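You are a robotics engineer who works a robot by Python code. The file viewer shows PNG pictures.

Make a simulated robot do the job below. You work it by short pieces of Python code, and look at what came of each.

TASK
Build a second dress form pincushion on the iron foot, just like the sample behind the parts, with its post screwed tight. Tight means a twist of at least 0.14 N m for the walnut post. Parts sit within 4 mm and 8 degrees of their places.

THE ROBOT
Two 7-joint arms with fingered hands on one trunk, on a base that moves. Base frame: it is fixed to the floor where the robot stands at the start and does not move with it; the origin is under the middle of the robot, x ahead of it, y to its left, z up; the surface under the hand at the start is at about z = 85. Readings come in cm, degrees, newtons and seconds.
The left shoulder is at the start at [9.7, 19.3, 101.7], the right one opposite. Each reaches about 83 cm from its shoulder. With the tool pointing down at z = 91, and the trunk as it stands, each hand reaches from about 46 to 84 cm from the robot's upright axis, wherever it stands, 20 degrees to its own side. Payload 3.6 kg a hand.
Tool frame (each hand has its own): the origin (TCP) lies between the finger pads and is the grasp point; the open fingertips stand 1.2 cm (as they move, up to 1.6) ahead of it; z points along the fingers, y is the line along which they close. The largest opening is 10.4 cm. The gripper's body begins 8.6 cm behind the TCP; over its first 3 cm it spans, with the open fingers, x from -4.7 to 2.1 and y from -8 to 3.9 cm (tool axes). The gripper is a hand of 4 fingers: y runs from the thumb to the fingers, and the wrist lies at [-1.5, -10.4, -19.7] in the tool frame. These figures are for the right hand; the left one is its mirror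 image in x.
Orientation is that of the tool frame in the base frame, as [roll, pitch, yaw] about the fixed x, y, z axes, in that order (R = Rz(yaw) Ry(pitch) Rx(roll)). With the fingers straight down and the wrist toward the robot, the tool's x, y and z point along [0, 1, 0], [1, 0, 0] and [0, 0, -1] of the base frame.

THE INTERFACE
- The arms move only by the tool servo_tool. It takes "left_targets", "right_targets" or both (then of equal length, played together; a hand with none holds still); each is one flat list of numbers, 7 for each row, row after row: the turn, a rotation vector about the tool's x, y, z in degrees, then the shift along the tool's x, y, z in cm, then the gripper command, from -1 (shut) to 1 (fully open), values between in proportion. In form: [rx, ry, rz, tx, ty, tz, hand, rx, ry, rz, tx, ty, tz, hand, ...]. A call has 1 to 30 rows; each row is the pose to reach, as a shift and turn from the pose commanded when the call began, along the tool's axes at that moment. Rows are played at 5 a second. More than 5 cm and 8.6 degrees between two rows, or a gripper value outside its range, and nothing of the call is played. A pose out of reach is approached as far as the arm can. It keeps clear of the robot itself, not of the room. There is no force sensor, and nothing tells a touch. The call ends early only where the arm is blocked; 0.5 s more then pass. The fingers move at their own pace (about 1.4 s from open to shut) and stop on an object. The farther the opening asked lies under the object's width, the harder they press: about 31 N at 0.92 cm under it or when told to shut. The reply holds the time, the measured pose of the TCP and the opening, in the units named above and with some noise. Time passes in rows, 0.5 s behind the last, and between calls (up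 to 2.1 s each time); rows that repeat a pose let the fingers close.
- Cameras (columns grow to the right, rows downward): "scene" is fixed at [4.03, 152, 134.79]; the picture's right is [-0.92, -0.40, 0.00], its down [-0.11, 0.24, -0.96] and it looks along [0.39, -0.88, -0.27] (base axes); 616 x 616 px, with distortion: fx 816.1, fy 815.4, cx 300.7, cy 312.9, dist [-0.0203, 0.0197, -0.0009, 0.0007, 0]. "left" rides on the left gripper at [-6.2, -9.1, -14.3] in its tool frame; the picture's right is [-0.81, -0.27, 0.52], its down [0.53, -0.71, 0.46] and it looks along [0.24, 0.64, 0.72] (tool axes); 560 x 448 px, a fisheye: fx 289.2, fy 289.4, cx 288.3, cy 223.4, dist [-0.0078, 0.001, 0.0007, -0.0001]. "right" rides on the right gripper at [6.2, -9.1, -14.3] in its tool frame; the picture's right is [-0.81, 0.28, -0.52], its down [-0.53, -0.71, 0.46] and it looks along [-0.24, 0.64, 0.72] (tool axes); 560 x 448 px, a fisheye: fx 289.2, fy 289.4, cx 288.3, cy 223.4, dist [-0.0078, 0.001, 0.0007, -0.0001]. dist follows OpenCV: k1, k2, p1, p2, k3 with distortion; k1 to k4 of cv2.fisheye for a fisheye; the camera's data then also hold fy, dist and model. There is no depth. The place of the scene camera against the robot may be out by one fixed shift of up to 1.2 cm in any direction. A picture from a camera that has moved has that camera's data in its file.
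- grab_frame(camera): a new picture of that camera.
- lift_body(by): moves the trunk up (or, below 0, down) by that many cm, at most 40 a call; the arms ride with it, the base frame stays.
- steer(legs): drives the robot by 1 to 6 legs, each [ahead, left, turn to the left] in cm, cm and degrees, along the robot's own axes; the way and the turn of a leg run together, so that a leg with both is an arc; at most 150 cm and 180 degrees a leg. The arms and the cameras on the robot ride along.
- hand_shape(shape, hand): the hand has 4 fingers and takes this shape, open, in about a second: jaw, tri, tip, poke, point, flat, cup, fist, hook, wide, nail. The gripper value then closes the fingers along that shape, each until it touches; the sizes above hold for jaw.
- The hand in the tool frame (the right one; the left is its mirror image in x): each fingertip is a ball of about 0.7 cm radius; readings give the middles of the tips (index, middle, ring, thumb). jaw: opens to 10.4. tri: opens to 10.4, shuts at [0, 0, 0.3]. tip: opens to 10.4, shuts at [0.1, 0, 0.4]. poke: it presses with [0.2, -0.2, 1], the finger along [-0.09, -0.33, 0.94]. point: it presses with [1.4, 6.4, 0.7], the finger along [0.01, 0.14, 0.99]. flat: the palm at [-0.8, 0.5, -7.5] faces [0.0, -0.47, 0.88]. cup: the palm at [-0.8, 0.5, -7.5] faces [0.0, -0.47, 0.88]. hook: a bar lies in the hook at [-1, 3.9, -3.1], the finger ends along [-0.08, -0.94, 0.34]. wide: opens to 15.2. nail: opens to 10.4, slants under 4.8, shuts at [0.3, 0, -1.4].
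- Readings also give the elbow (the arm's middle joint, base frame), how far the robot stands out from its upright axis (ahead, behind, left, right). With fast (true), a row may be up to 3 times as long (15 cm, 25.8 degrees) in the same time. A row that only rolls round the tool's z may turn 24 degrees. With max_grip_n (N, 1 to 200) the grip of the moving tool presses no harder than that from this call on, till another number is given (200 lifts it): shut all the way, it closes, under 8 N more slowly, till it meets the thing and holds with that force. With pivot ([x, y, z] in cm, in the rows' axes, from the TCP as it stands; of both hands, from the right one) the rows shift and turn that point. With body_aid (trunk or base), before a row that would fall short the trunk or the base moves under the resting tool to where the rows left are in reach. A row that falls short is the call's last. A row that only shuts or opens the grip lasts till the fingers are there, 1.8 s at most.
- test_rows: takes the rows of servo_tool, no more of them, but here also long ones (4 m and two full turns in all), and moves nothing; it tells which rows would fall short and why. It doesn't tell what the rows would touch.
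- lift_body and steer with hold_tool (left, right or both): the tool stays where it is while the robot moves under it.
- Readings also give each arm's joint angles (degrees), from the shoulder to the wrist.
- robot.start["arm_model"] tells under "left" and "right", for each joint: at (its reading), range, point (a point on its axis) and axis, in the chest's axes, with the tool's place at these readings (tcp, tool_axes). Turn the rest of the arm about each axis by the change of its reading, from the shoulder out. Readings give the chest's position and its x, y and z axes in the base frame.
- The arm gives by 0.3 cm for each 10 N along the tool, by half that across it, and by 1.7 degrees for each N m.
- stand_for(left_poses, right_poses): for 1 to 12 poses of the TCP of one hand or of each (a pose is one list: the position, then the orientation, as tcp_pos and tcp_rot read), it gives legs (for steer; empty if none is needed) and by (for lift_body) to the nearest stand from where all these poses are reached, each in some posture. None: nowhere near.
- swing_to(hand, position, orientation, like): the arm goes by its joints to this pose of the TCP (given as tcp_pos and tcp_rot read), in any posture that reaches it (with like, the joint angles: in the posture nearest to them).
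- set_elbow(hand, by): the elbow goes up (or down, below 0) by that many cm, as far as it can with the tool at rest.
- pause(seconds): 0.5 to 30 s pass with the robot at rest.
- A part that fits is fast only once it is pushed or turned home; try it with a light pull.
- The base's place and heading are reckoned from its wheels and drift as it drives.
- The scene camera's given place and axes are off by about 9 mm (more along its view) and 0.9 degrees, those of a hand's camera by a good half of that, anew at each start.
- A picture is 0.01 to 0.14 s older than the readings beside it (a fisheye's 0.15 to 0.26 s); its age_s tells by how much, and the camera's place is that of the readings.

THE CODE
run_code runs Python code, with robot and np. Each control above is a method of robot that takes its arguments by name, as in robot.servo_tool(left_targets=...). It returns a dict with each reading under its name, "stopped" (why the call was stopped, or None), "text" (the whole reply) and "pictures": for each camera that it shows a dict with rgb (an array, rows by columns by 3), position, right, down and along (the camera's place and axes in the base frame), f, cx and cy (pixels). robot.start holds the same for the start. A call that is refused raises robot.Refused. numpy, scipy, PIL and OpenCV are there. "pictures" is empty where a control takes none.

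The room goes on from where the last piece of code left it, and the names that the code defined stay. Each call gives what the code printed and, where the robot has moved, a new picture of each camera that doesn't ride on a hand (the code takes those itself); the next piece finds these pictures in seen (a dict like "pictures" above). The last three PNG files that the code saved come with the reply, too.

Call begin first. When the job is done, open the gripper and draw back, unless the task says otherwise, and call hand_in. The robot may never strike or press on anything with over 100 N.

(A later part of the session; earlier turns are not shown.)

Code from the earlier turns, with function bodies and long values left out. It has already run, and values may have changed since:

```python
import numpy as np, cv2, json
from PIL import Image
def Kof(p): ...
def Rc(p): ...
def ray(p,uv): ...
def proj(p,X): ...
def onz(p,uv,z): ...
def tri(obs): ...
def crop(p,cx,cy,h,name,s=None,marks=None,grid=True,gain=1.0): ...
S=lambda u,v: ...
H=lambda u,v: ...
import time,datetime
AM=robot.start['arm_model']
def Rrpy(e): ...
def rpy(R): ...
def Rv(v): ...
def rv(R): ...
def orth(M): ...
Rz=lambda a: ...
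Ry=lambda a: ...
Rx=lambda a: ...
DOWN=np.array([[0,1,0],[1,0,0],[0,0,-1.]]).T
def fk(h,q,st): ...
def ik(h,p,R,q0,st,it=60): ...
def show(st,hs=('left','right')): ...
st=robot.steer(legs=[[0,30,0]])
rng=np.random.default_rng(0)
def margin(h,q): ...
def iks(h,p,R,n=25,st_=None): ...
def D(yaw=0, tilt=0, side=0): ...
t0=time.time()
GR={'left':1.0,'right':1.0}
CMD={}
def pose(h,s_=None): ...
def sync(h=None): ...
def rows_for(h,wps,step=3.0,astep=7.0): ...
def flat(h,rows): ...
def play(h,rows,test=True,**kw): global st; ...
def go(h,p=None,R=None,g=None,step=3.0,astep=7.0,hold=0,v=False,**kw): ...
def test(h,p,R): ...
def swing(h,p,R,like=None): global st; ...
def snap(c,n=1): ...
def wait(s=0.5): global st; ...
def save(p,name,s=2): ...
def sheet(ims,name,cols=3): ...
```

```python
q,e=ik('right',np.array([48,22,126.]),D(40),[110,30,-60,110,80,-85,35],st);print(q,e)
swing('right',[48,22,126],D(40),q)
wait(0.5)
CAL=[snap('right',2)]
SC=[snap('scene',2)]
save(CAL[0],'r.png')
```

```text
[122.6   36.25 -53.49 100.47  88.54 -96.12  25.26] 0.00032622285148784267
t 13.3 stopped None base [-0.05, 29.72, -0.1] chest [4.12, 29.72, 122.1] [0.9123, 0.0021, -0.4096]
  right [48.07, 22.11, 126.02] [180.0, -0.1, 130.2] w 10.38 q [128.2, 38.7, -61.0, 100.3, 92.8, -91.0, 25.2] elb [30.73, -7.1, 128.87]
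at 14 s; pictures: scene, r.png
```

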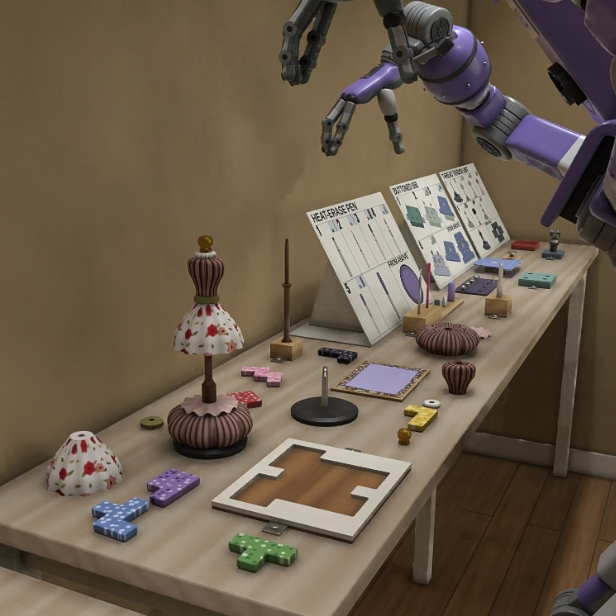

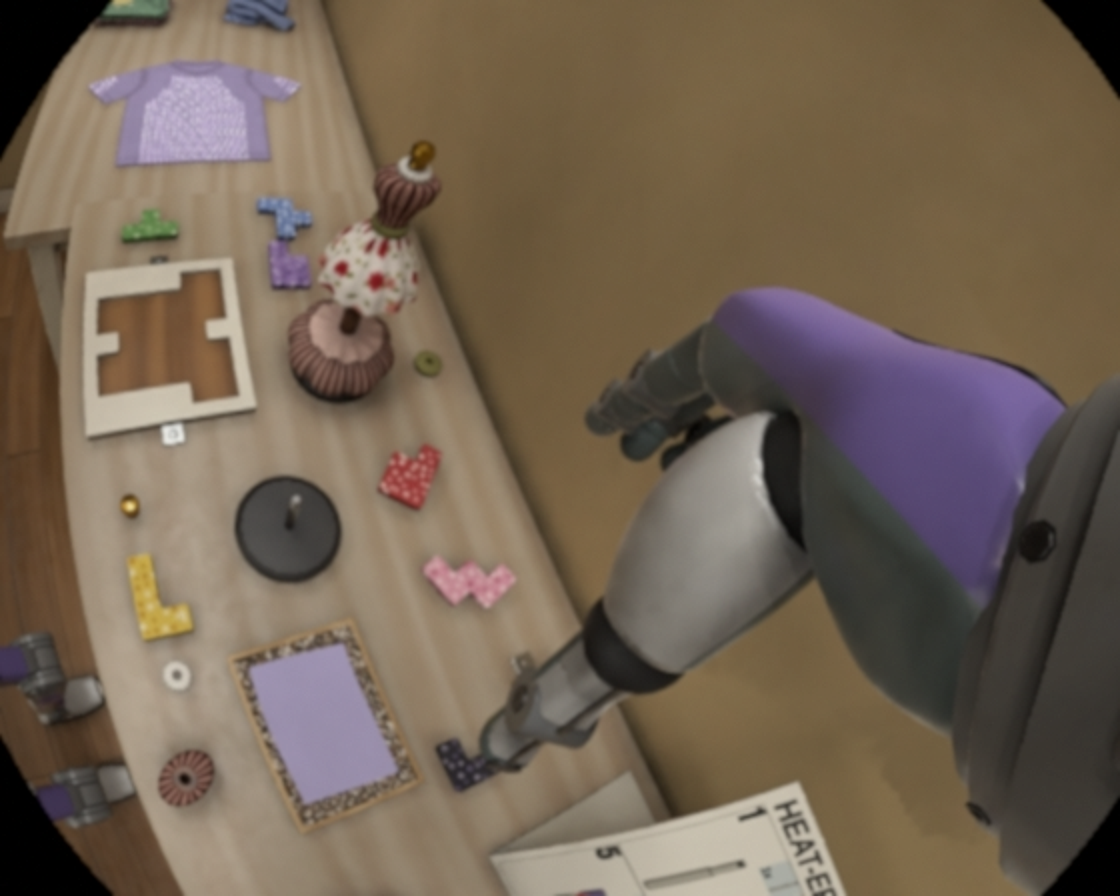

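```python
for p,R in [([48,25,110],D(40)),([48,38,104],D(40)),([46,36,104],D(0)),([48,32,104],D(85)),([46,24,102],D(70,-10)),([44,22,102],D(10,-15)),([42,10,102],D(40)),([40,2,102],D(0)),([42,4,104],D(50,10)),([46,20,104],D(30,0,15))]:
    go('right',p,R,v=True); wait(0.5); CAL.append(snap('right',2)); SC.append(snap('scene'))
sheet(CAL[1:10],'r.png')
```

```text
right at [48.0, 25.09, 109.78] [-179.9, 0.0, 130.2] err [ 0.    0.09 -0.22] [-0.06  0.08  0.2 ] w 10.38 q [109.  42. -68. 117.  75. -78.  34.]
right at [47.81, 38.0, 104.03] [-179.9, 0.0, 130.0] err [-0.19  0.    0.03] [-0.06  0.08 -0.  ] w 10.38 q [106.  20. -76. 108.  60. -76.  46.]
right at [45.95, 36.13, 104.01] [179.9, 0.1, 90.0] err [-0.05  0.13  0.01] [-0.1 -0.1  0. ] w 10.38 q [ 108.   13.  -80.  112.   51. -103.   91.]
right at [47.96, 32.1, 104.07] [179.5, 0.0, 175.0] err [-0.04  0.1   0.07] [ 0.5  -0.04  0.  ] w 10.38 q [104.  30. -72.  97.  96. -69. -21.]
right at [46.13, 24.18, 102.05] [-170.2, 0.1, 160.0] err [0.13 0.18 0.05] [ 0.15 -0.16  0.  ] w 10.38 q [106.  41. -76. 108.  88. -73.  -3.]
right at [44.15, 22.07, 102.01] [-165.2, -0.1, 99.8] err [0.15 0.07 0.01] [ 0.13 -0.18 -0.2 ] w 10.38 q [110.  41. -79. 121.  70. -90.  68.]
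right at [41.82, 10.12, 102.01] [-179.9, 0.0, 129.7] err [-0.18  0.12  0.01] [-0.06  0.08 -0.3 ] w 10.38 q [101.  77. -75. 132.  80. -58.  17.]
right at [40.05, 1.99, 101.95] [179.9, -0.2, 89.9] err [ 0.05 -0.01 -0.05] [ 0.2 -0.1 -0.1] w 10.38 q [ 98.  88. -73. 141.  60. -69.  58.]
right at [41.99, 4.05, 103.93] [170.1, 0.1, 140.0] err [-0.01  0.05 -0.07] [-0.14 -0.01 -0.  ] w 10.38 q [ 96.  91. -71. 124. 108. -46. -24.]
right at [45.93, 20.04, 104.06] [-179.9, -15.0, 120.0] err [-0.07  0.04  0.06] [-0.05  0.08  0.03] w 10.38 q [105.  59. -77. 122.  79. -58.  39.]
at 38 s; pictures: scene, r.png
```

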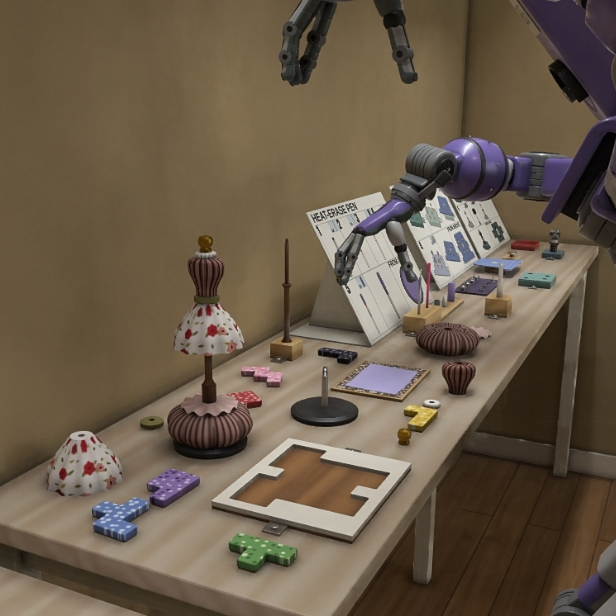

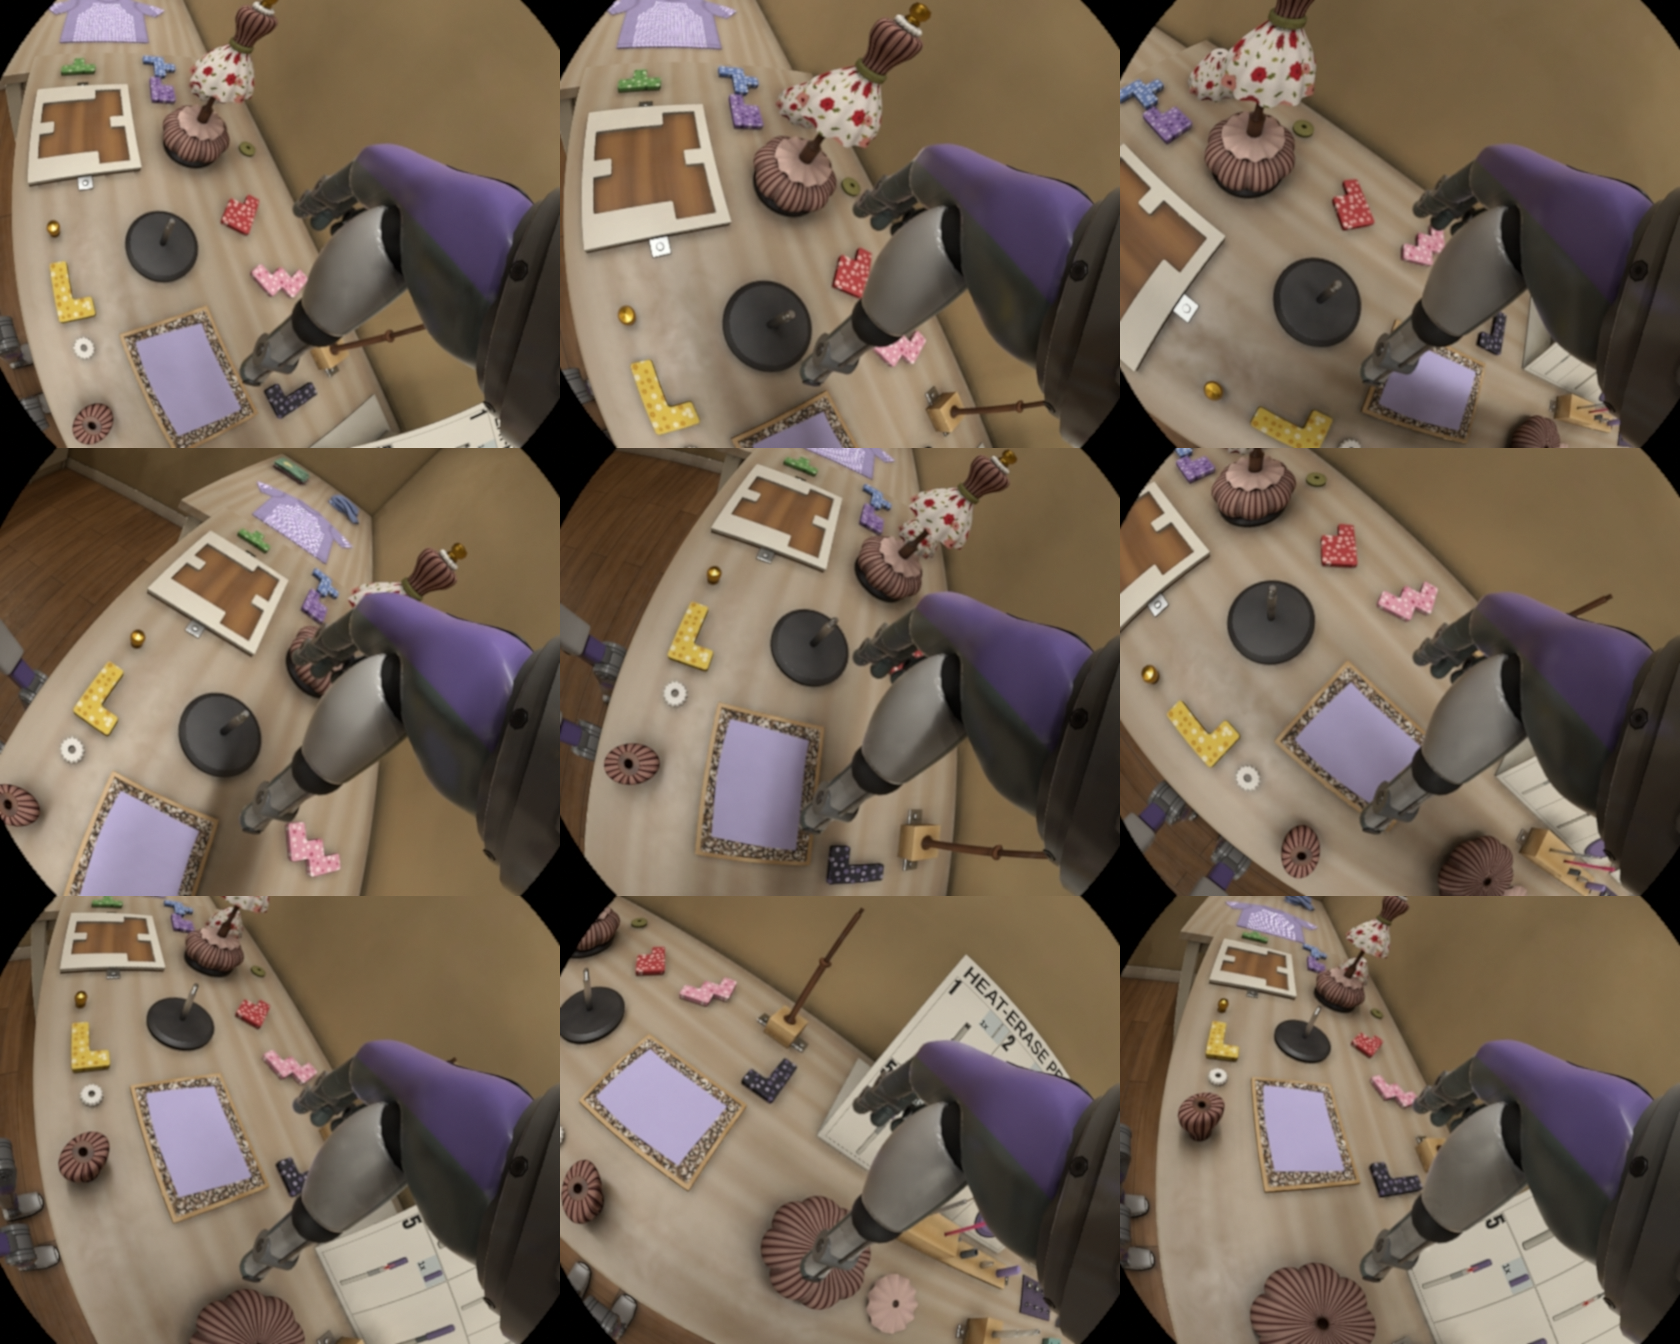

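```python
go('right',[44,-2,116],D(20),v=True)
sync('left')
for p,R in [([42,50,126],D(-30)),([44,42,112],D(-40)),([46,38,104],D(-40)),([44,40,104],D(0)),([46,40,104],D(-85)),([45,44,102],D(-70,-10)),([44,44,102],D(-10,-15)),([46,28,102],D(-50)),([47,36,102],D(-45,20)),([44,40,104],D(-30,0,-15))]:
    t=test('left',p,R)
    if not t.startswith('every'): print(p,t); continue
    go('left',p,R,v=True); wait(0.5); CAL.append(snap('left',2)); SC.append(snap('scene'))
sheet(CAL[12:21],'r.png')
```

```text
right at [44.0, -1.99, 116.05] [179.7, -0.1, 110.2] err [0.   0.01 0.05] [ 0.2  -0.25  0.2 ] w 10.38 q [115.  83. -63. 117.  94. -79.  15.]
left at [42.15, 49.95, 125.82] [-180.0, 0.1, 60.0] err [ 0.15 -0.05 -0.18] [-0.09  0.05 -0.  ] w 10.37 q [ 17. 127.  35. 114. 127. -58.  11.]
left at [44.17, 41.88, 111.73] [-179.8, 0.1, 50.1] err [ 0.17 -0.12 -0.27] [0.05 0.22 0.1 ] w 10.37 q [ -3. 135.  34. 125. 109. -32.  22.]
left at [46.26, 38.14, 103.97] [-179.8, 0.0, 50.1] err [ 0.26  0.14 -0.03] [0.13 0.15 0.1 ] w 10.37 q [-23. 139.  43. 124.  81. -31.  45.]
left at [44.14, 40.14, 103.91] [179.8, -0.2, 90.2] err [ 0.14  0.14 -0.09] [ 0.2 -0.2  0.2] w 10.37 q [-31. 139.  57. 134.  63. -67.  99.]
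left at [46.02, 39.96, 103.77] [-180.0, -0.1, 5.1] err [ 0.02 -0.04 -0.23] [ 0.01 -0.1   0.1 ] w 10.37 q [-45. 130.  67. 106. 126. -50. -44.]
left at [45.22, 44.33, 101.78] [-169.8, 0.1, 20.3] err [ 0.22  0.33 -0.22] [0.15 0.16 0.3 ] w 10.37 q [-37. 129.  56. 112. 113. -49. -21.]
left at [44.15, 44.15, 101.79] [-165.0, 0.0, 80.1] err [ 0.15  0.15 -0.21] [0.  0.  0.1] w 10.37 q [-26. 137.  45. 123.  86. -53.  66.]
left at [46.38, 27.99, 101.76] [-179.8, -0.2, 40.3] err [ 0.38 -0.01 -0.24] [ 0.28 -0.02  0.3 ] w 10.37 q [-49. 147.  71. 116.  74. -45.  42.]
left at [47.1, 35.88, 101.79] [160.1, 0.0, 45.2] err [ 0.1  -0.12 -0.21] [0.07 0.07 0.2 ] w 10.37 q [-53. 122.  66. 130.  39. -30.  58.]
left at [44.19, 40.03, 103.91] [179.8, 14.9, 60.3] err [ 0.19  0.03 -0.09] [-0.01 -0.22  0.35] w 10.37 q [-36. 122.  57. 126.  85. -38.  46.]
at 62 s; pictures: scene, r.png
```

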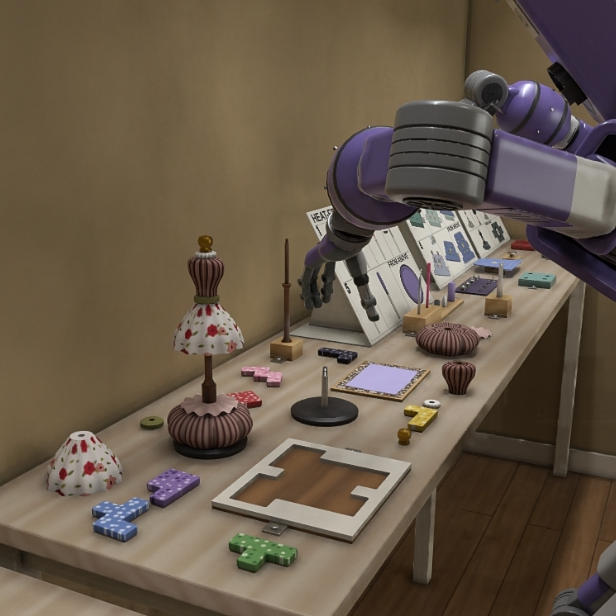

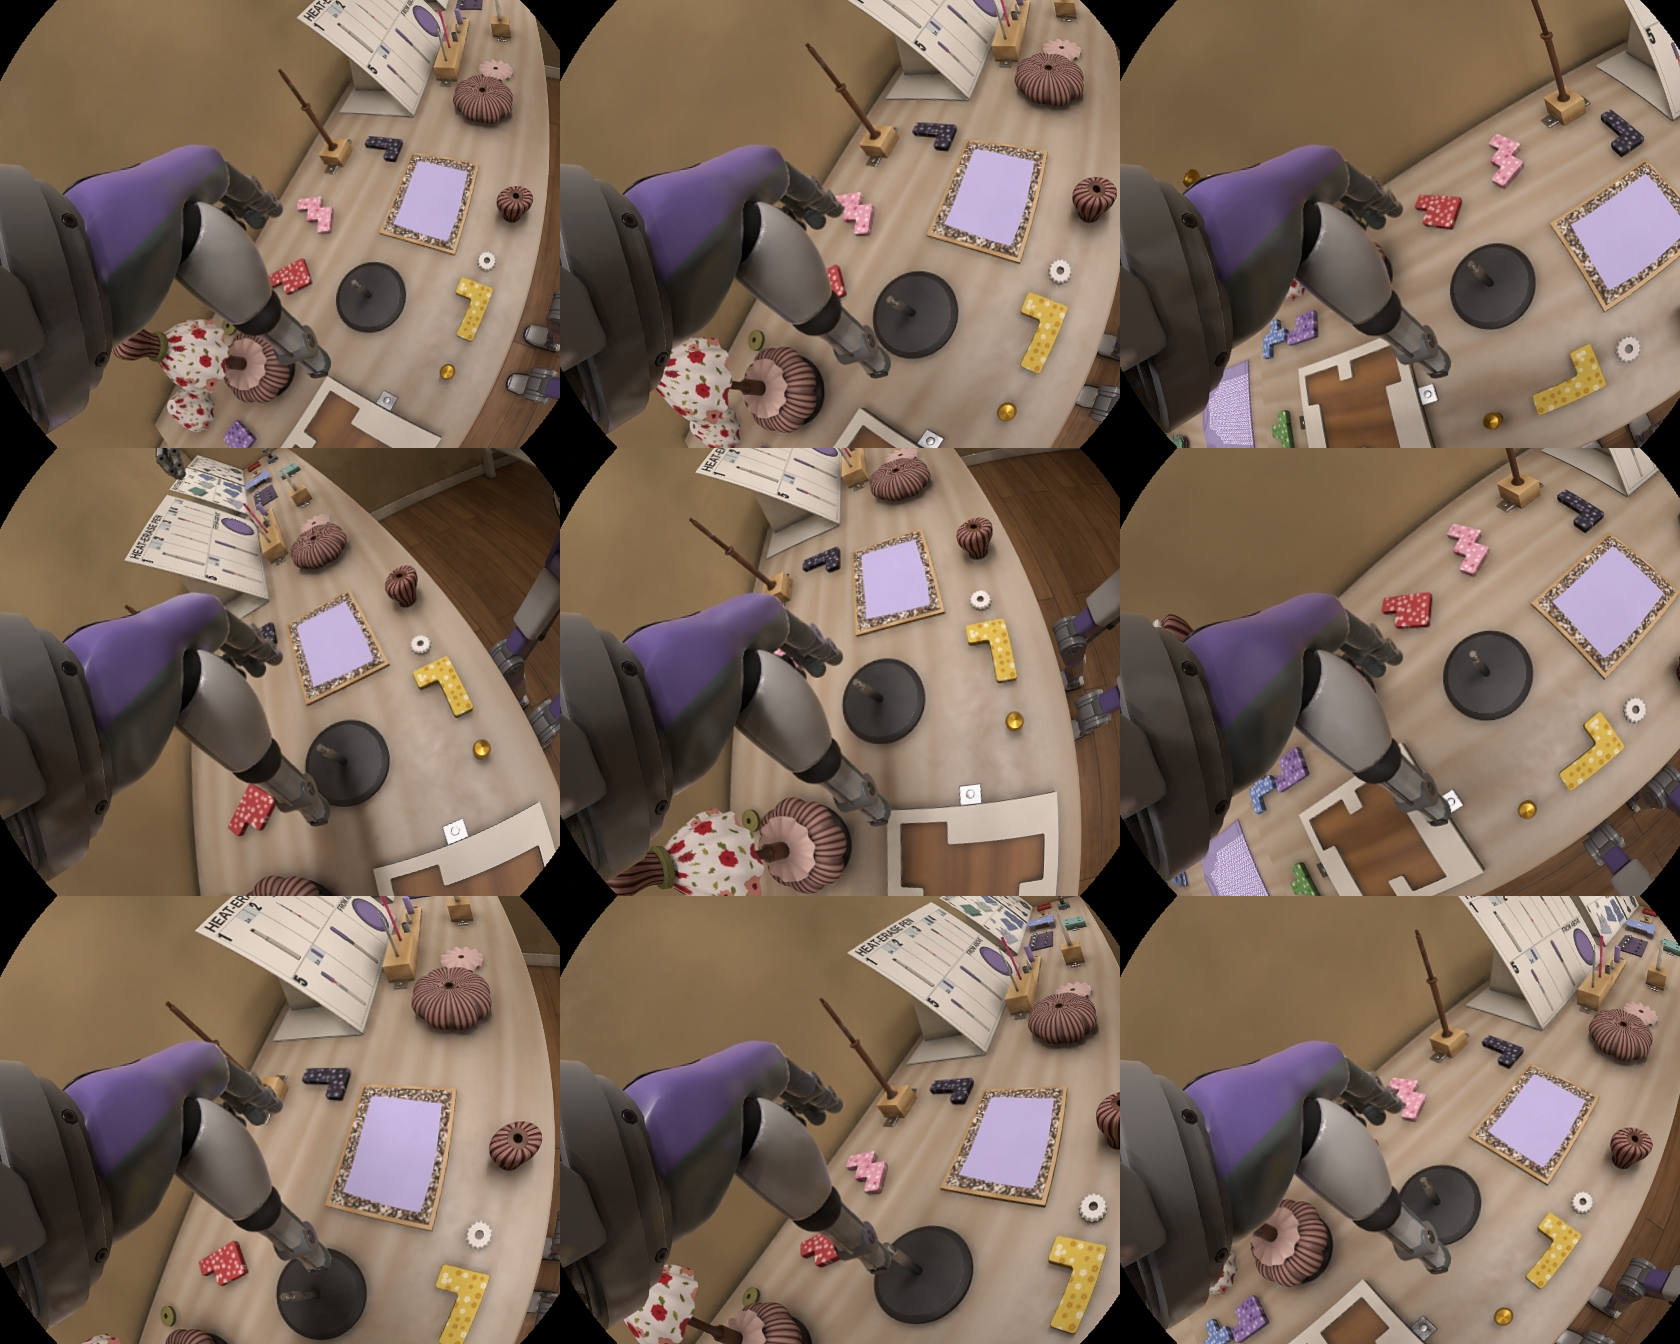

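```python
from scipy.optimize import least_squares
from scipy.sparse import lil_matrix
COR={c:np.zeros(6) for c in ['left','right','scene']}
def cal(p,x=None):
    x=COR[p['cam']] if x is None else x
    R=Rc(p); q=dict(p); q['position']=np.array(p['position'])+R@x[:3]; R2=R@Rv(x[3:6])
    q['right'],q['down'],q['along']=R2.T; return q
def projf(p,X):
    X=np.atleast_2d(np.array(X,float)); q=(X-p['position'])@Rc(p); d=np.array(p['dist'],float)
    if p['model']=='fisheye':
        r=np.hypot(q[:,0],q[:,1])+1e-12; t=np.arctan2(r,q[:,2]); td=t*(1+d[0]*t**2+d[1]*t**4+d[2]*t**6+d[3]*t**8)
        return np.c_[p['f']*td*q[:,0]/r+p['cx'],p['fy']*td*q[:,1]/r+p['cy']]
    x=q[:,0]/q[:,2];y=q[:,1]/q[:,2];r2=x*x+y*y;k=1+d[0]*r2+d[1]*r2**2+d[4]*r2**3
    return np.c_[p['f']*(x*k+2*d[2]*x*y+d[3]*(r2+2*x*x))+p['cx'],p['fy']*(y*k+d[2]*(r2+2*y*y)+2*d[3]*x*y)+p['cy']]
proj=projf
def plane(p,c,ex,ey,hw,hh,res,img=None):
    nx,ny=int(round(hw/res)),int(round(hh/res)); a,b=np.meshgrid(np.arange(-nx,nx+1)*res,np.arange(-ny,ny+1)*res)
    X=np.array(c,float)+a[...,None]*np.array(ex,float)+b[...,None]*np.array(ey,float)
    uv=proj(p,X.reshape(-1,3)).reshape(a.shape+(2,)).astype(np.float32)
    return cv2.remap(p['rgb'] if img is None else img,uv[...,0],uv[...,1],cv2.INTER_CUBIC)
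EX,EY=np.array([0,-1.,0]),np.array([-1.,0,0])
def ortho(p,c,h,res=0.05,img=None,hh=None): return plane(p,c,EX,EY,h,hh or h,res,img)
MASK={}
for c in ['left','right']:
    A=np.array([p['rgb'] for p in CAL if p['cam']==c]).astype(float)
    m=np.zeros((448,560),np.uint8)
    poly=np.array([(0,160),(70,180),(195,140),(235,150),(288,195),(285,225),(255,240),(285,295),(335,350),(335,382),(300,385),(250,345),(180,290),(120,345),(100,420),(50,448),(0,448)])
    if c=='right': poly=np.c_[577-poly[:,0],poly[:,1]]
    cv2.fillPoly(m,[poly.astype(np.int32)],1)
    m|=cv2.dilate((A.max((0,3))<12).astype(np.uint8),np.ones((7,7),np.uint8)); m[:2]=1;m[-2:]=1;m[:,:2]=1;m[:,-2:]=1
    MASK[c]=(1-m).astype(np.float32)
MASK['scene']=np.ones((616,616),np.float32)
sc0=snap('scene',4); sc0['rgb']=np.median([p['rgb'] for p in SC[:11]],0).astype(np.uint8)
ims=[ortho(cal(p),[50,38,85],40,0.1,hh=28) for p in [CAL[12],CAL[1],CAL[14],sc0]]
sheet(ims,'r.png',2)
```

```text
at 62 s; pictures: r.png
```

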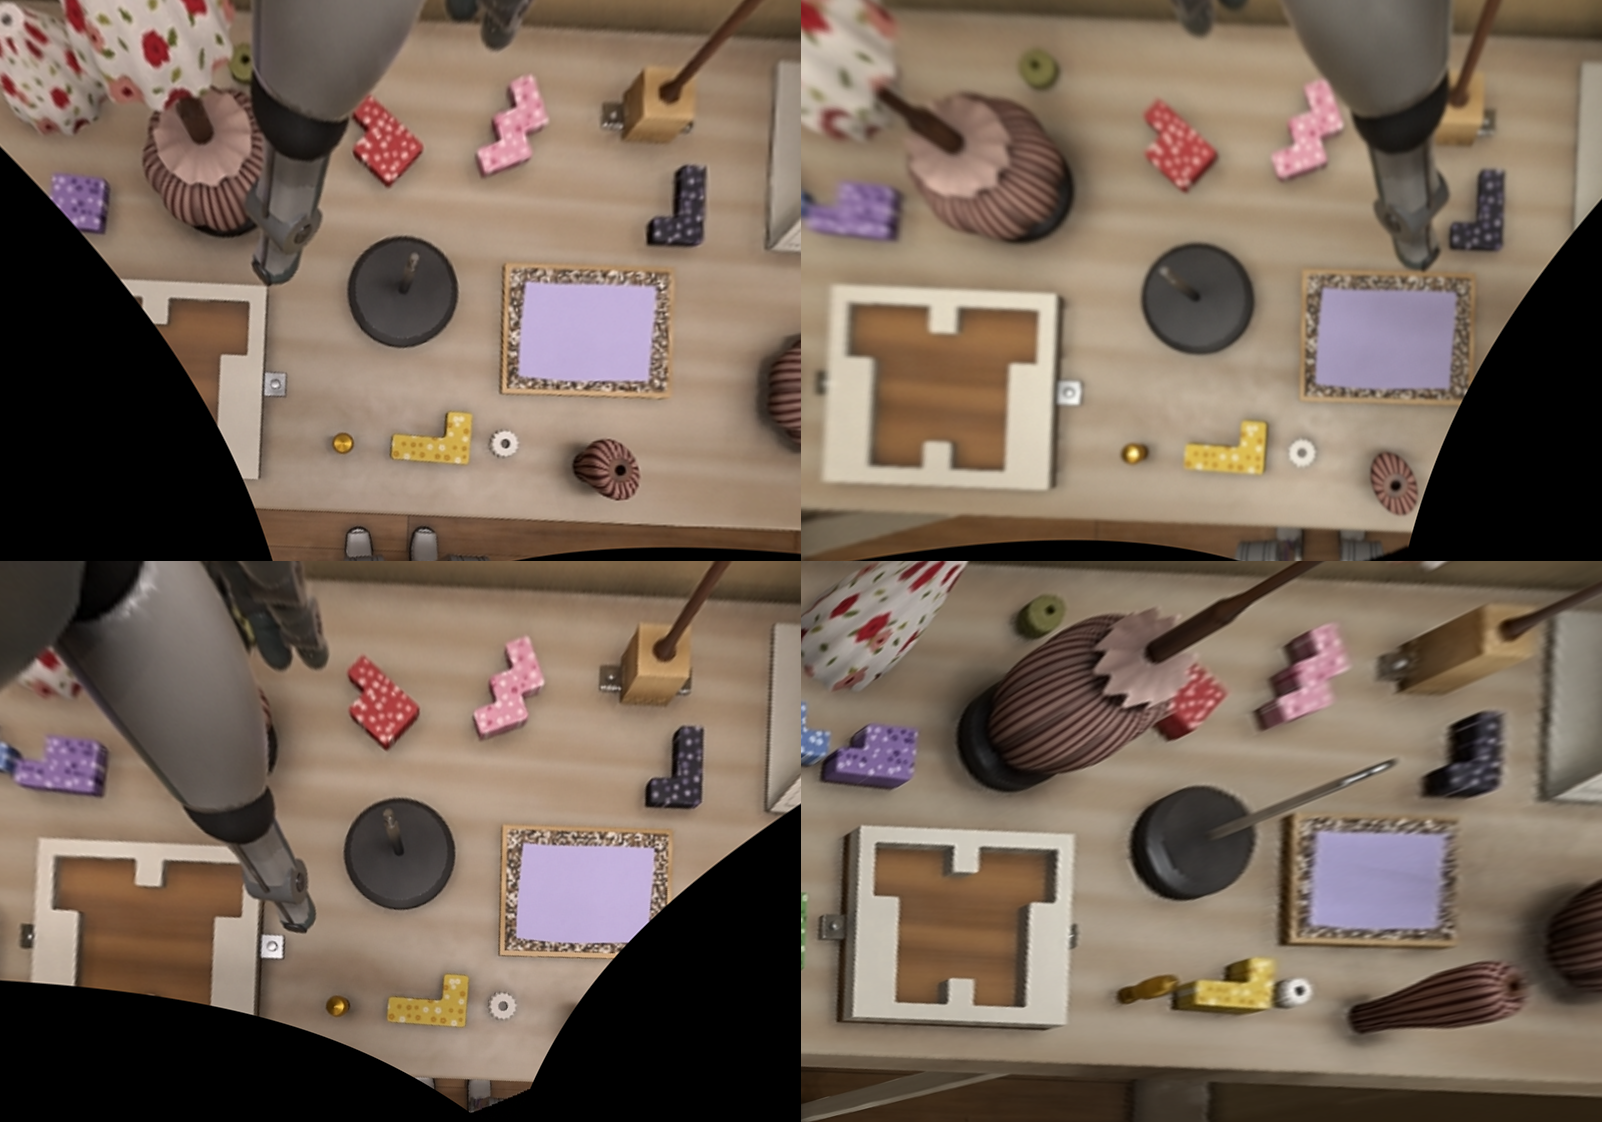

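```python
def o2w(u,v): return np.array([78-v*0.1,78-u*0.1,85.])
LM0=[(14,385,145),(14,500,155),(14,522,105),(14,675,232),(14,690,190),(14,516,283),(14,657,288),(14,513,379),(14,510,330),(14,590,275),(14,570,385),(14,410,450),(14,455,445),(14,502,445),(14,150,318),(14,75,205),(14,78,352),(12,658,382),(12,662,330),(12,250,356)]
LM=np.array([o2w(u,v) for k,u,v in LM0]); REF=[(k,proj(cal(CAL[k]),o2w(u,v))[0]) for k,u,v in LM0]
def match(pa,Xa,pb,Xb,h,sr,res=0.05,blur=2.0):
    if ortho(pb,Xb,h+0.3,0.2,MASK[pb['cam']]).min()<0.9: return None
    T=cv2.GaussianBlur(ortho(pa,Xa,h,res),(0,0),blur).astype(np.float32); I=cv2.GaussianBlur(ortho(pb,Xb,h+sr,res),(0,0),blur*0.7).astype(np.float32)
    M=cv2.matchTemplate(I,T,cv2.TM_CCOEFF_NORMED); j,i=np.unravel_index(M.argmax(),M.shape); n=M.shape[0]
    if min(i,j)==0 or max(i,j)==n-1: return None
    f=lambda a,b,c:0.5*(a-c)/(a-2*b+c)
    di=i+f(*M[j,i-1:i+2])-(n-1)/2; dj=j+f(*M[j-1:j+2,i])-(n-1)/2
    return proj(pb,Xb+EX*di*res+EY*dj*res)[0],M.max()
def collect(views,h,sr,thr):
    obs=[]
    for j,(k,uv) in enumerate(REF):
        pa=cal(CAL[k]); Xa=onz(pa,uv,LM[j][2])
        for i,p in enumerate(views):
            if p is CAL[k]: obs.append((i,j,uv)); continue
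            m=match(pa,Xa,cal(p),LM[j],h,sr)
            if m and m[1]>thr: obs.append((i,j,m[0]))
    return obs
def BA(views,obs,cams=('left','right')):
    global LM
    by={}
    for i,j,uv in obs: by.setdefault(i,[]).append((j,uv))
    by={i:(np.array([a for a,b in v]),np.array([b for a,b in v])) for i,v in by.items()}
    nc=6*len(cams)
    def res(x,full=True):
        L=x[nc:].reshape(-1,3); o=[]
        for i,(js,uv) in by.items():
            k=cams.index(views[i]['cam']); o.append((proj(cal(views[i],x[6*k:6*k+6]),L[js])-uv).ravel())
        if not full: return o
        return np.concatenate(o+[x[:nc]*0.3,(L-LM).ravel()*0.01])
    r=least_squares(res,np.r_[np.concatenate([COR[c] for c in cams]),LM.ravel()],loss='soft_l1',f_scale=0.5)
    for k,c in enumerate(cams): COR[c]=r.x[6*k:6*k+6]
    LM=r.x[nc:].reshape(-1,3); o=res(r.x,False)
    print(len(obs),'med',np.median(np.abs(np.concatenate(o))),COR)
    return dict(zip(by.keys(),o))
for h,sr,thr in [(1.8,1.6,0.7),(1.3,0.6,0.75),(1.1,0.4,0.8)]:
    obs=collect(CAL,h,sr,thr); o=BA(CAL,obs)
for i,e in sorted(o.items()): e=e.reshape(-1,2); print(i,CAL[i]['cam'],len(e),np.median(e,0),e.std(0),CAL[i]['base'])
print(LM)
```

```text
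289 med 0.23604098026729048 {'left': array([-0.17,  0.01, -0.52,  0.22,  0.04, -0.35]), 'right': array([ 0.21, -0.01,  0.25, -0.1 ,  0.34, -0.29]), 'scene': array([0., 0., 0., 0., 0., 0.])}
305 med 0.22901464751174672 {'left': array([-0.18,  0.02, -0.54,  0.24,  0.05, -0.35]), 'right': array([ 0.2 ,  0.01,  0.23, -0.07,  0.37, -0.28]), 'scene': array([0., 0., 0., 0., 0., 0.])}
316 med 0.22498091111258134 {'left': array([-0.18,  0.02, -0.55,  0.24,  0.04, -0.36]), 'right': array([ 0.22,  0.  ,  0.23, -0.06,  0.35, -0.29]), 'scene': array([0., 0., 0., 0., 0., 0.])}
0 right 19 [-0.23  0.34] [0.18 0.23] [-0.05, 29.72, -0.1]
1 right 18 [ 0.2  -0.19] [0.1  0.08] [-0.05, 29.72, -0.1]
2 right 9 [ 0.12 -0.17] [0.16 0.24] [-0.05, 29.72, -0.1]
3 right 13 [0.15 0.07] [0.17 0.24] [-0.05, 29.72, -0.1]
4 right 12 [-0.27  0.25] [0.43 0.18] [-0.05, 29.72, -0.1]
5 right 16 [-0.94 -0.63] [0.18 0.09] [-0.05, 29.72, -0.1]
6 right 14 [-0.42  1.32] [0.12 0.41] [-0.05, 29.72, -0.1]
7 right 16 [ 0.   -0.21] [0.17 0.17] [-0.05, 29.72, -0.1]
8 right 13 [0.37 0.04] [0.15 0.09] [-0.05, 29.72, -0.1]
9 right 16 [ 0.31 -0.18] [0.14 0.11] [-0.05, 29.72, -0.1]
10 right 16 [0.45 0.07] [0.15 0.21] [-0.05, 29.72, -0.1]
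11 left 19 [-0.16  0.22] [0.1  0.14] [-0.05, 29.72, -0.1]
12 left 17 [0.12 0.01] [0.1  0.13] [-0.05, 29.72, -0.1]
13 left 14 [ 0.2  -0.14] [0.15 0.1 ] [-0.05, 29.72, -0.1]
14 left 17 [ 0.44 -0.57] [0.14 0.17] [-0.05, 29.72, -0.1]
15 left 12 [0.24 0.07] [0.09 0.08] [-0.05, 29.72, -0.1]
16 left 14 [ 0.13 -0.06] [0.15 0.19] [-0.05, 29.72, -0.1]
17 left 18 [-0.38 -0.08] [0.18 0.23] [-0.05, 29.72, -0.1]
18 left 14 [0.02 0.35] [0.07 0.19] [-0.05, 29.72, -0.1]
19 left 15 [-0.76  0.34] [0.19 0.21] [-0.05, 29.72, -0.1]
20 left 14 [-0.   -0.17] [0.13 0.07] [-0.05, 29.72, -0.1]
[[62.61 39.16 86.47]
 [61.73 27.93 86.42]
 [66.58 25.77 86.51]
 [54.27 10.77 86.41]
 [58.43  9.25 86.37]
 [49.41 26.24 85.95]
 [48.98 12.22 85.91]
 [39.92 26.54 85.91]
 [44.76 26.83 85.93]
 [50.25 18.89 85.91]
 [39.34 20.89 85.9 ]
 [32.94 36.63 86.47]
 [33.42 32.3  86.5 ]
 [33.42 27.68 86.09]
 [45.66 61.95 86.33]
 [56.6  69.15 86.41]
 [42.39 68.92 86.16]
 [39.58 12.26 85.92]
 [44.75 11.87 85.92]
 [41.91 52.71 86.44]]
at 62 s; pictures: none, as the robot has not moved
```

```python
TEMPL=[(cal(CAL[k]),uv) for k,uv in REF]
def refine(p,v=False,h=1.2,sr=0.5,thr=0.8):
    q=cal(p); js=[];uv=[]
    for j,(pa,u) in enumerate(TEMPL):
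        m=match(pa,onz(pa,u,LM[j][2]),q,LM[j],h,sr)
        if m and m[1]>thr: js.append(j);uv.append(m[0])
    if len(js)<3:
        if v: print('few',len(js))
        return q
    uv=np.array(uv); x0=COR[p['cam']]
    r=least_squares(lambda x:np.r_[(proj(cal(p,x0+x),LM[js])-uv).ravel(),x[:3]/0.08*0.2,x[3:]/0.12*0.2],np.zeros(6),loss='soft_l1',f_scale=0.4)
    if v: print('refine',len(js),r.x,np.abs(r.fun[:-6]).mean().round(2))
    return cal(p,x0+r.x)
CR=[refine(p,True) for p in CAL]
def visible(p,X):
    uv=proj(p,X)[0]; Hh,W=p['rgb'].shape[:2]
    return 5<uv[0]<W-5 and 5<uv[1]<Hh-5 and MASK[p['cam']][int(uv[1]),int(uv[0])]>0.5 and (np.array(X)-p['position'])@p['along']>0
def side(p,X,hw,hh,res=0.02,grid=1.0,gain=1.3):
    # rectified view on the vertical plane through X facing the camera
    X=np.array(X,float); d=X-p['position']; d[2]=0; d/=np.linalg.norm(d); ex=np.array([d[1],-d[0],0])
    a=plane(p,X,ex,[0,0,-1],hw,hh,res); a=np.clip(255*(a/255.)**(1/gain),0,255).astype(np.uint8)
    H_,W=a.shape[:2]
    if grid:
        for z in np.arange(np.ceil(X[2]-hh),X[2]+hh,grid):
            Y=int(round(H_//2-(z-X[2])/res)); cv2.line(a,(0,Y),(10,Y),(0,255,255),1); cv2.putText(a,'%g'%z,(12,Y+4),0,0.4,(0,255,255),1); cv2.line(a,(W//2-2,Y),(W//2+2,Y),(0,255,0),1)
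        for u in np.arange(-int(hw),int(hw)+1):
            U=int(round(W//2+u/res)); cv2.line(a,(U,0),(U,14 if u==0 else 7),(0,255,255),1);cv2.line(a,(U,H_),(U,H_-(14 if u==0 else 7)),(0,255,255),1)
    return a
def pt(p,X,h=12,s=10,marks=None,label=''):
    uv=proj(p,X)[0]; a=crop(p,round(uv[0]),round(uv[1]),h,None,s=s,marks=uv if marks is None else proj(p,marks),gain=1.4)
    cv2.putText(a,str(label),(5,a.shape[0]-6),0,0.5,(255,255,0),1); return a
X=[48.8,38.0,92.8]
sheet([pt(p,X,18,8,label=i) for i,p in enumerate(CR) if visible(p,X)],'a.png',5)
X=[67.5,12.5,108]
sheet([pt(p,X,18,8,label=i) for i,p in enumerate(CR) if visible(p,X)],'b.png',5)
X=[59,58,114]
sheet([pt(p,X,24,6,label=i) for i,p in enumerate(CR) if visible(p,X)],'c.png',5)
```

```text
refine 18 [ 0.06  0.07 -0.07  0.06 -0.1  -0.03] 0.08
refine 17 [0.01 0.02 0.02 0.04 0.03 0.06] 0.08
refine 9 [-0.01 -0.01  0.07 -0.02  0.01 -0.01] 0.11
refine 11 [ 0.07 -0.01  0.06 -0.09 -0.07  0.06] 0.11
refine 12 [-0.    0.   -0.11 -0.01  0.   -0.02] 0.15
refine 16 [-0.1   0.   -0.02  0.13 -0.02  0.  ] 0.09
refine 14 [ 0.06  0.13 -0.02 -0.06 -0.16  0.07] 0.08
refine 16 [ 0.04  0.02 -0.07  0.07 -0.02  0.  ] 0.06
refine 12 [ 0.08  0.01  0.02  0.01 -0.04 -0.01] 0.08
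refine 15 [ 0.05 -0.05 -0.04 -0.02  0.02 -0.03] 0.07
refine 14 [ 0.01  0.03  0.08  0.01  0.04 -0.02] 0.07
refine 19 [ 0.01 -0.04  0.06 -0.07 -0.01  0.03] 0.08
refine 17 [-0.01  0.03 -0.04  0.02  0.01 -0.03] 0.06
refine 14 [0.01 0.02 0.06 0.09 0.05 0.03] 0.08
refine 17 [ 0.08  0.   -0.    0.11 -0.01 -0.02] 0.08
refine 12 [ 0.03  0.04  0.01  0.04  0.02 -0.01] 0.07
refine 14 [-0.02  0.03 -0.06  0.05  0.02  0.05] 0.05
refine 18 [ 0.08  0.    0.02  0.03 -0.17 -0.04] 0.1
refine 13 [ 0.    0.03 -0.   -0.04 -0.01 -0.03] 0.07
refine 15 [-0.06  0.06 -0.    0.06 -0.06  0.06] 0.09
refine 14 [-0.   -0.02 -0.03  0.02 -0.01  0.04] 0.07
at 62 s; pictures: a.png, b.png, c.png
```

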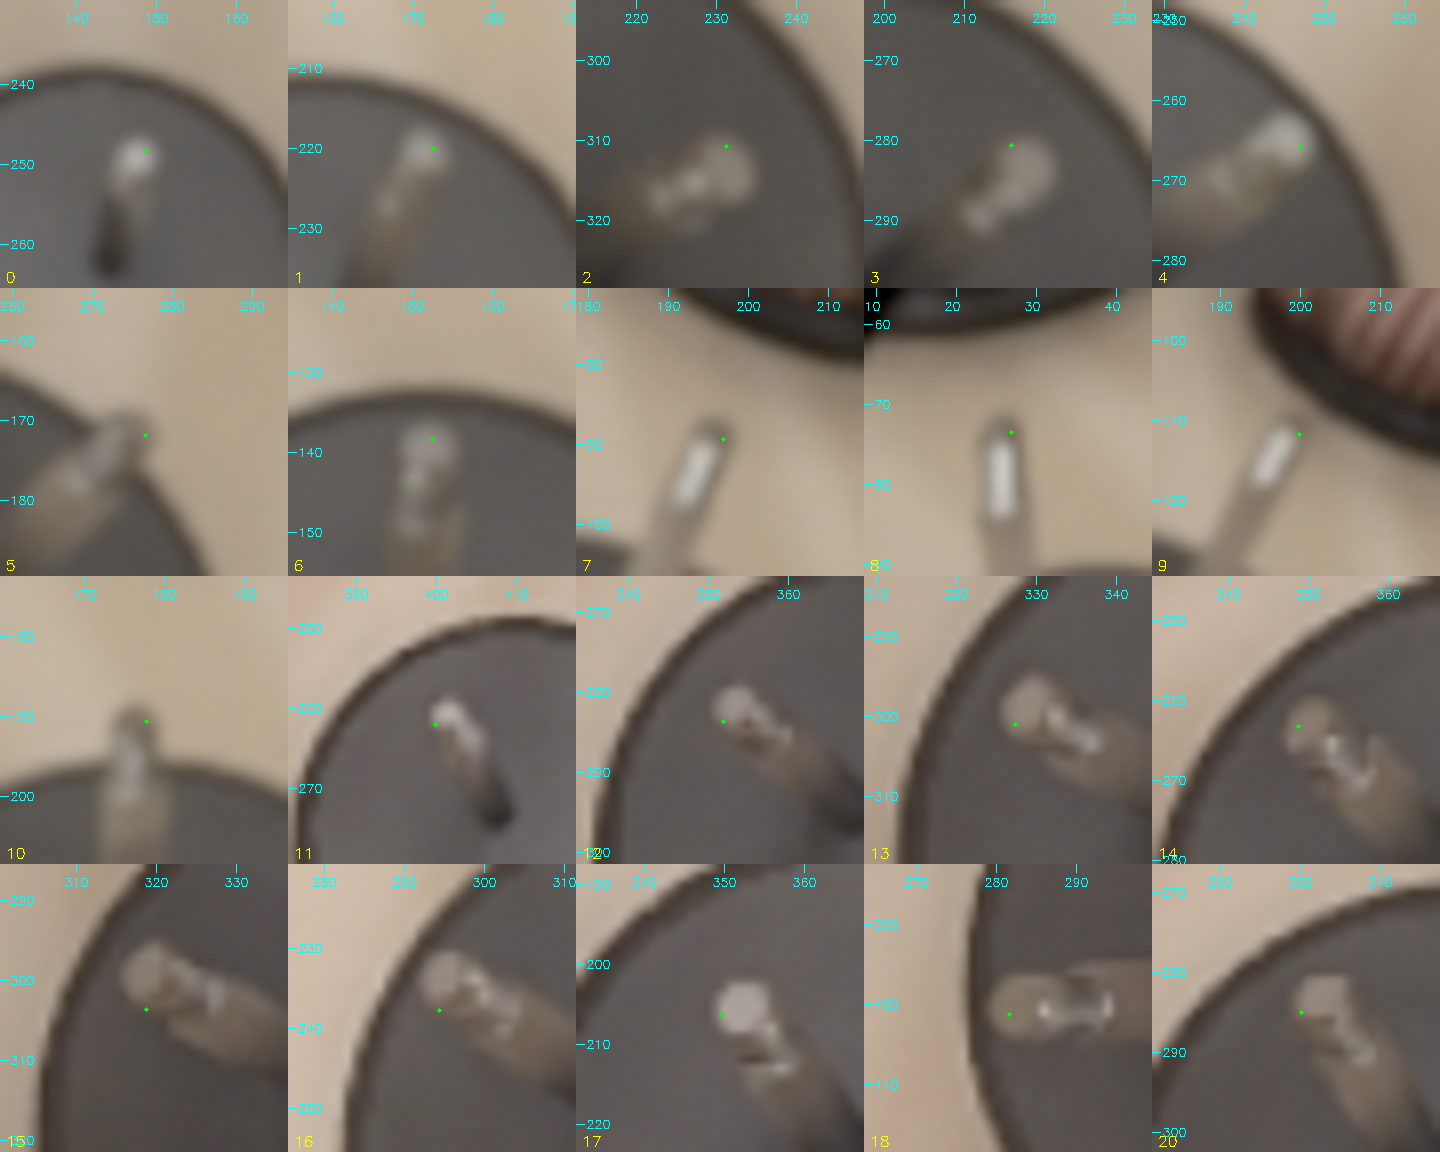

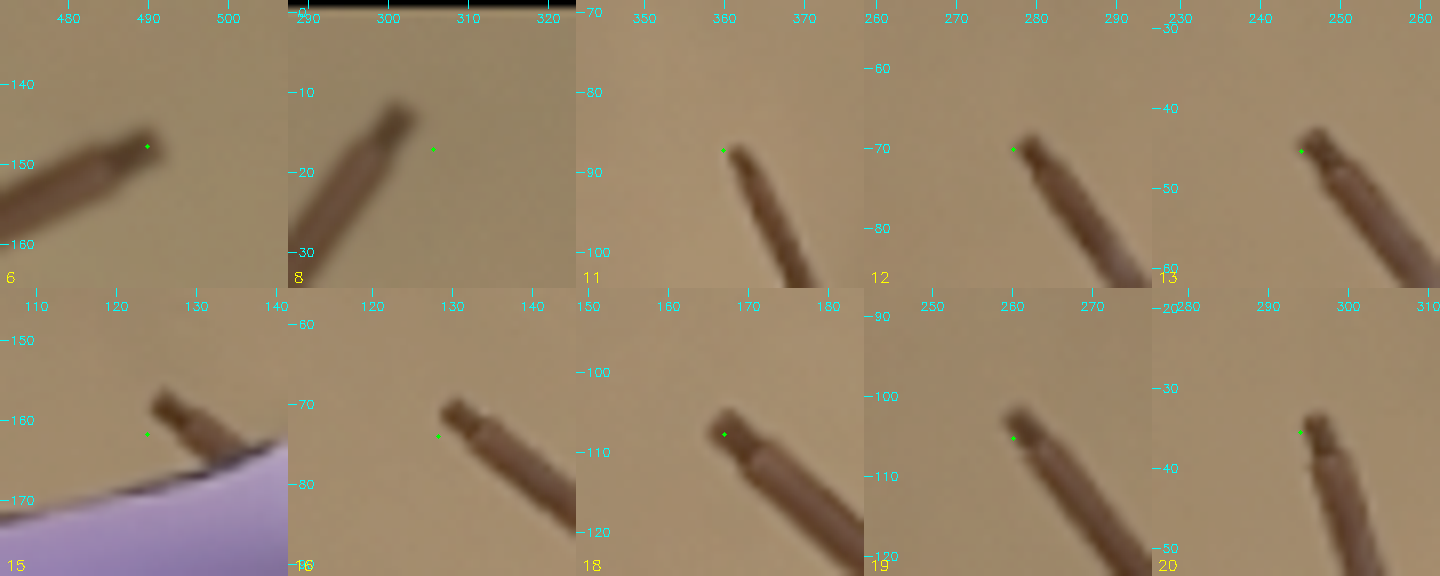

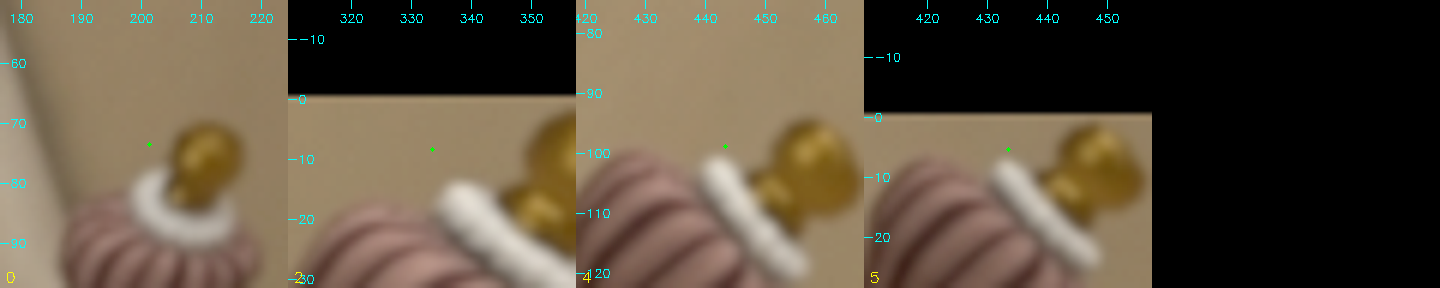

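```python
def T(d,V=None):
    V=V or CR; X,e=tri([(V[k],np.array(uv)) for k,uv in d.items()]); print(X,'maxerr',np.abs(e).max()); return X
STUD=T({0:(147.3,249.0),1:(171.3,220.2),2:(230.8,313.6),3:(217.8,283.4),4:(245.2,264.5),6:(151.8,139.4),11:(401.3,260.8),12:(353.5,282),13:(329,299),14:(350.3,263),15:(319.3,298.7),16:(295.5,233.8),17:(352.4,205.4),18:(282.6,400.4),20:(302.6,283.4)})
PTOP=T({6:(490.5,147.3),8:(301.8,12.3),11:(361.5,87.3),12:(278.8,69.2),13:(246.2,43.6),15:(125.2,157.6),16:(129.6,70.6),18:(166.3,106),19:(260.3,102.5),20:(295.8,34)})
SKNOB=T({0:(211,75.5),4:(458,102.3),5:(448.8,8.5)})
sheet([pt(cal(sc0),X,18,10) for X in [STUD,PTOP,SKNOB,LM[13],LM[5],LM[7],LM[14],LM[6]]],'a.png',4)
sheet([ortho(CR[k],[34.2,43.8,87],3,0.02) for k in (13,14,15,16,1,4,5,6)],'b.png',4)
```

```text
[48.45 37.78 93.3 ] maxerr 0.5
[ 66.39  13.06 108.49] maxerr 0.6
[ 59.46  55.7  115.39] maxerr 0.4
at 62 s; pictures: a.png, b.png
```

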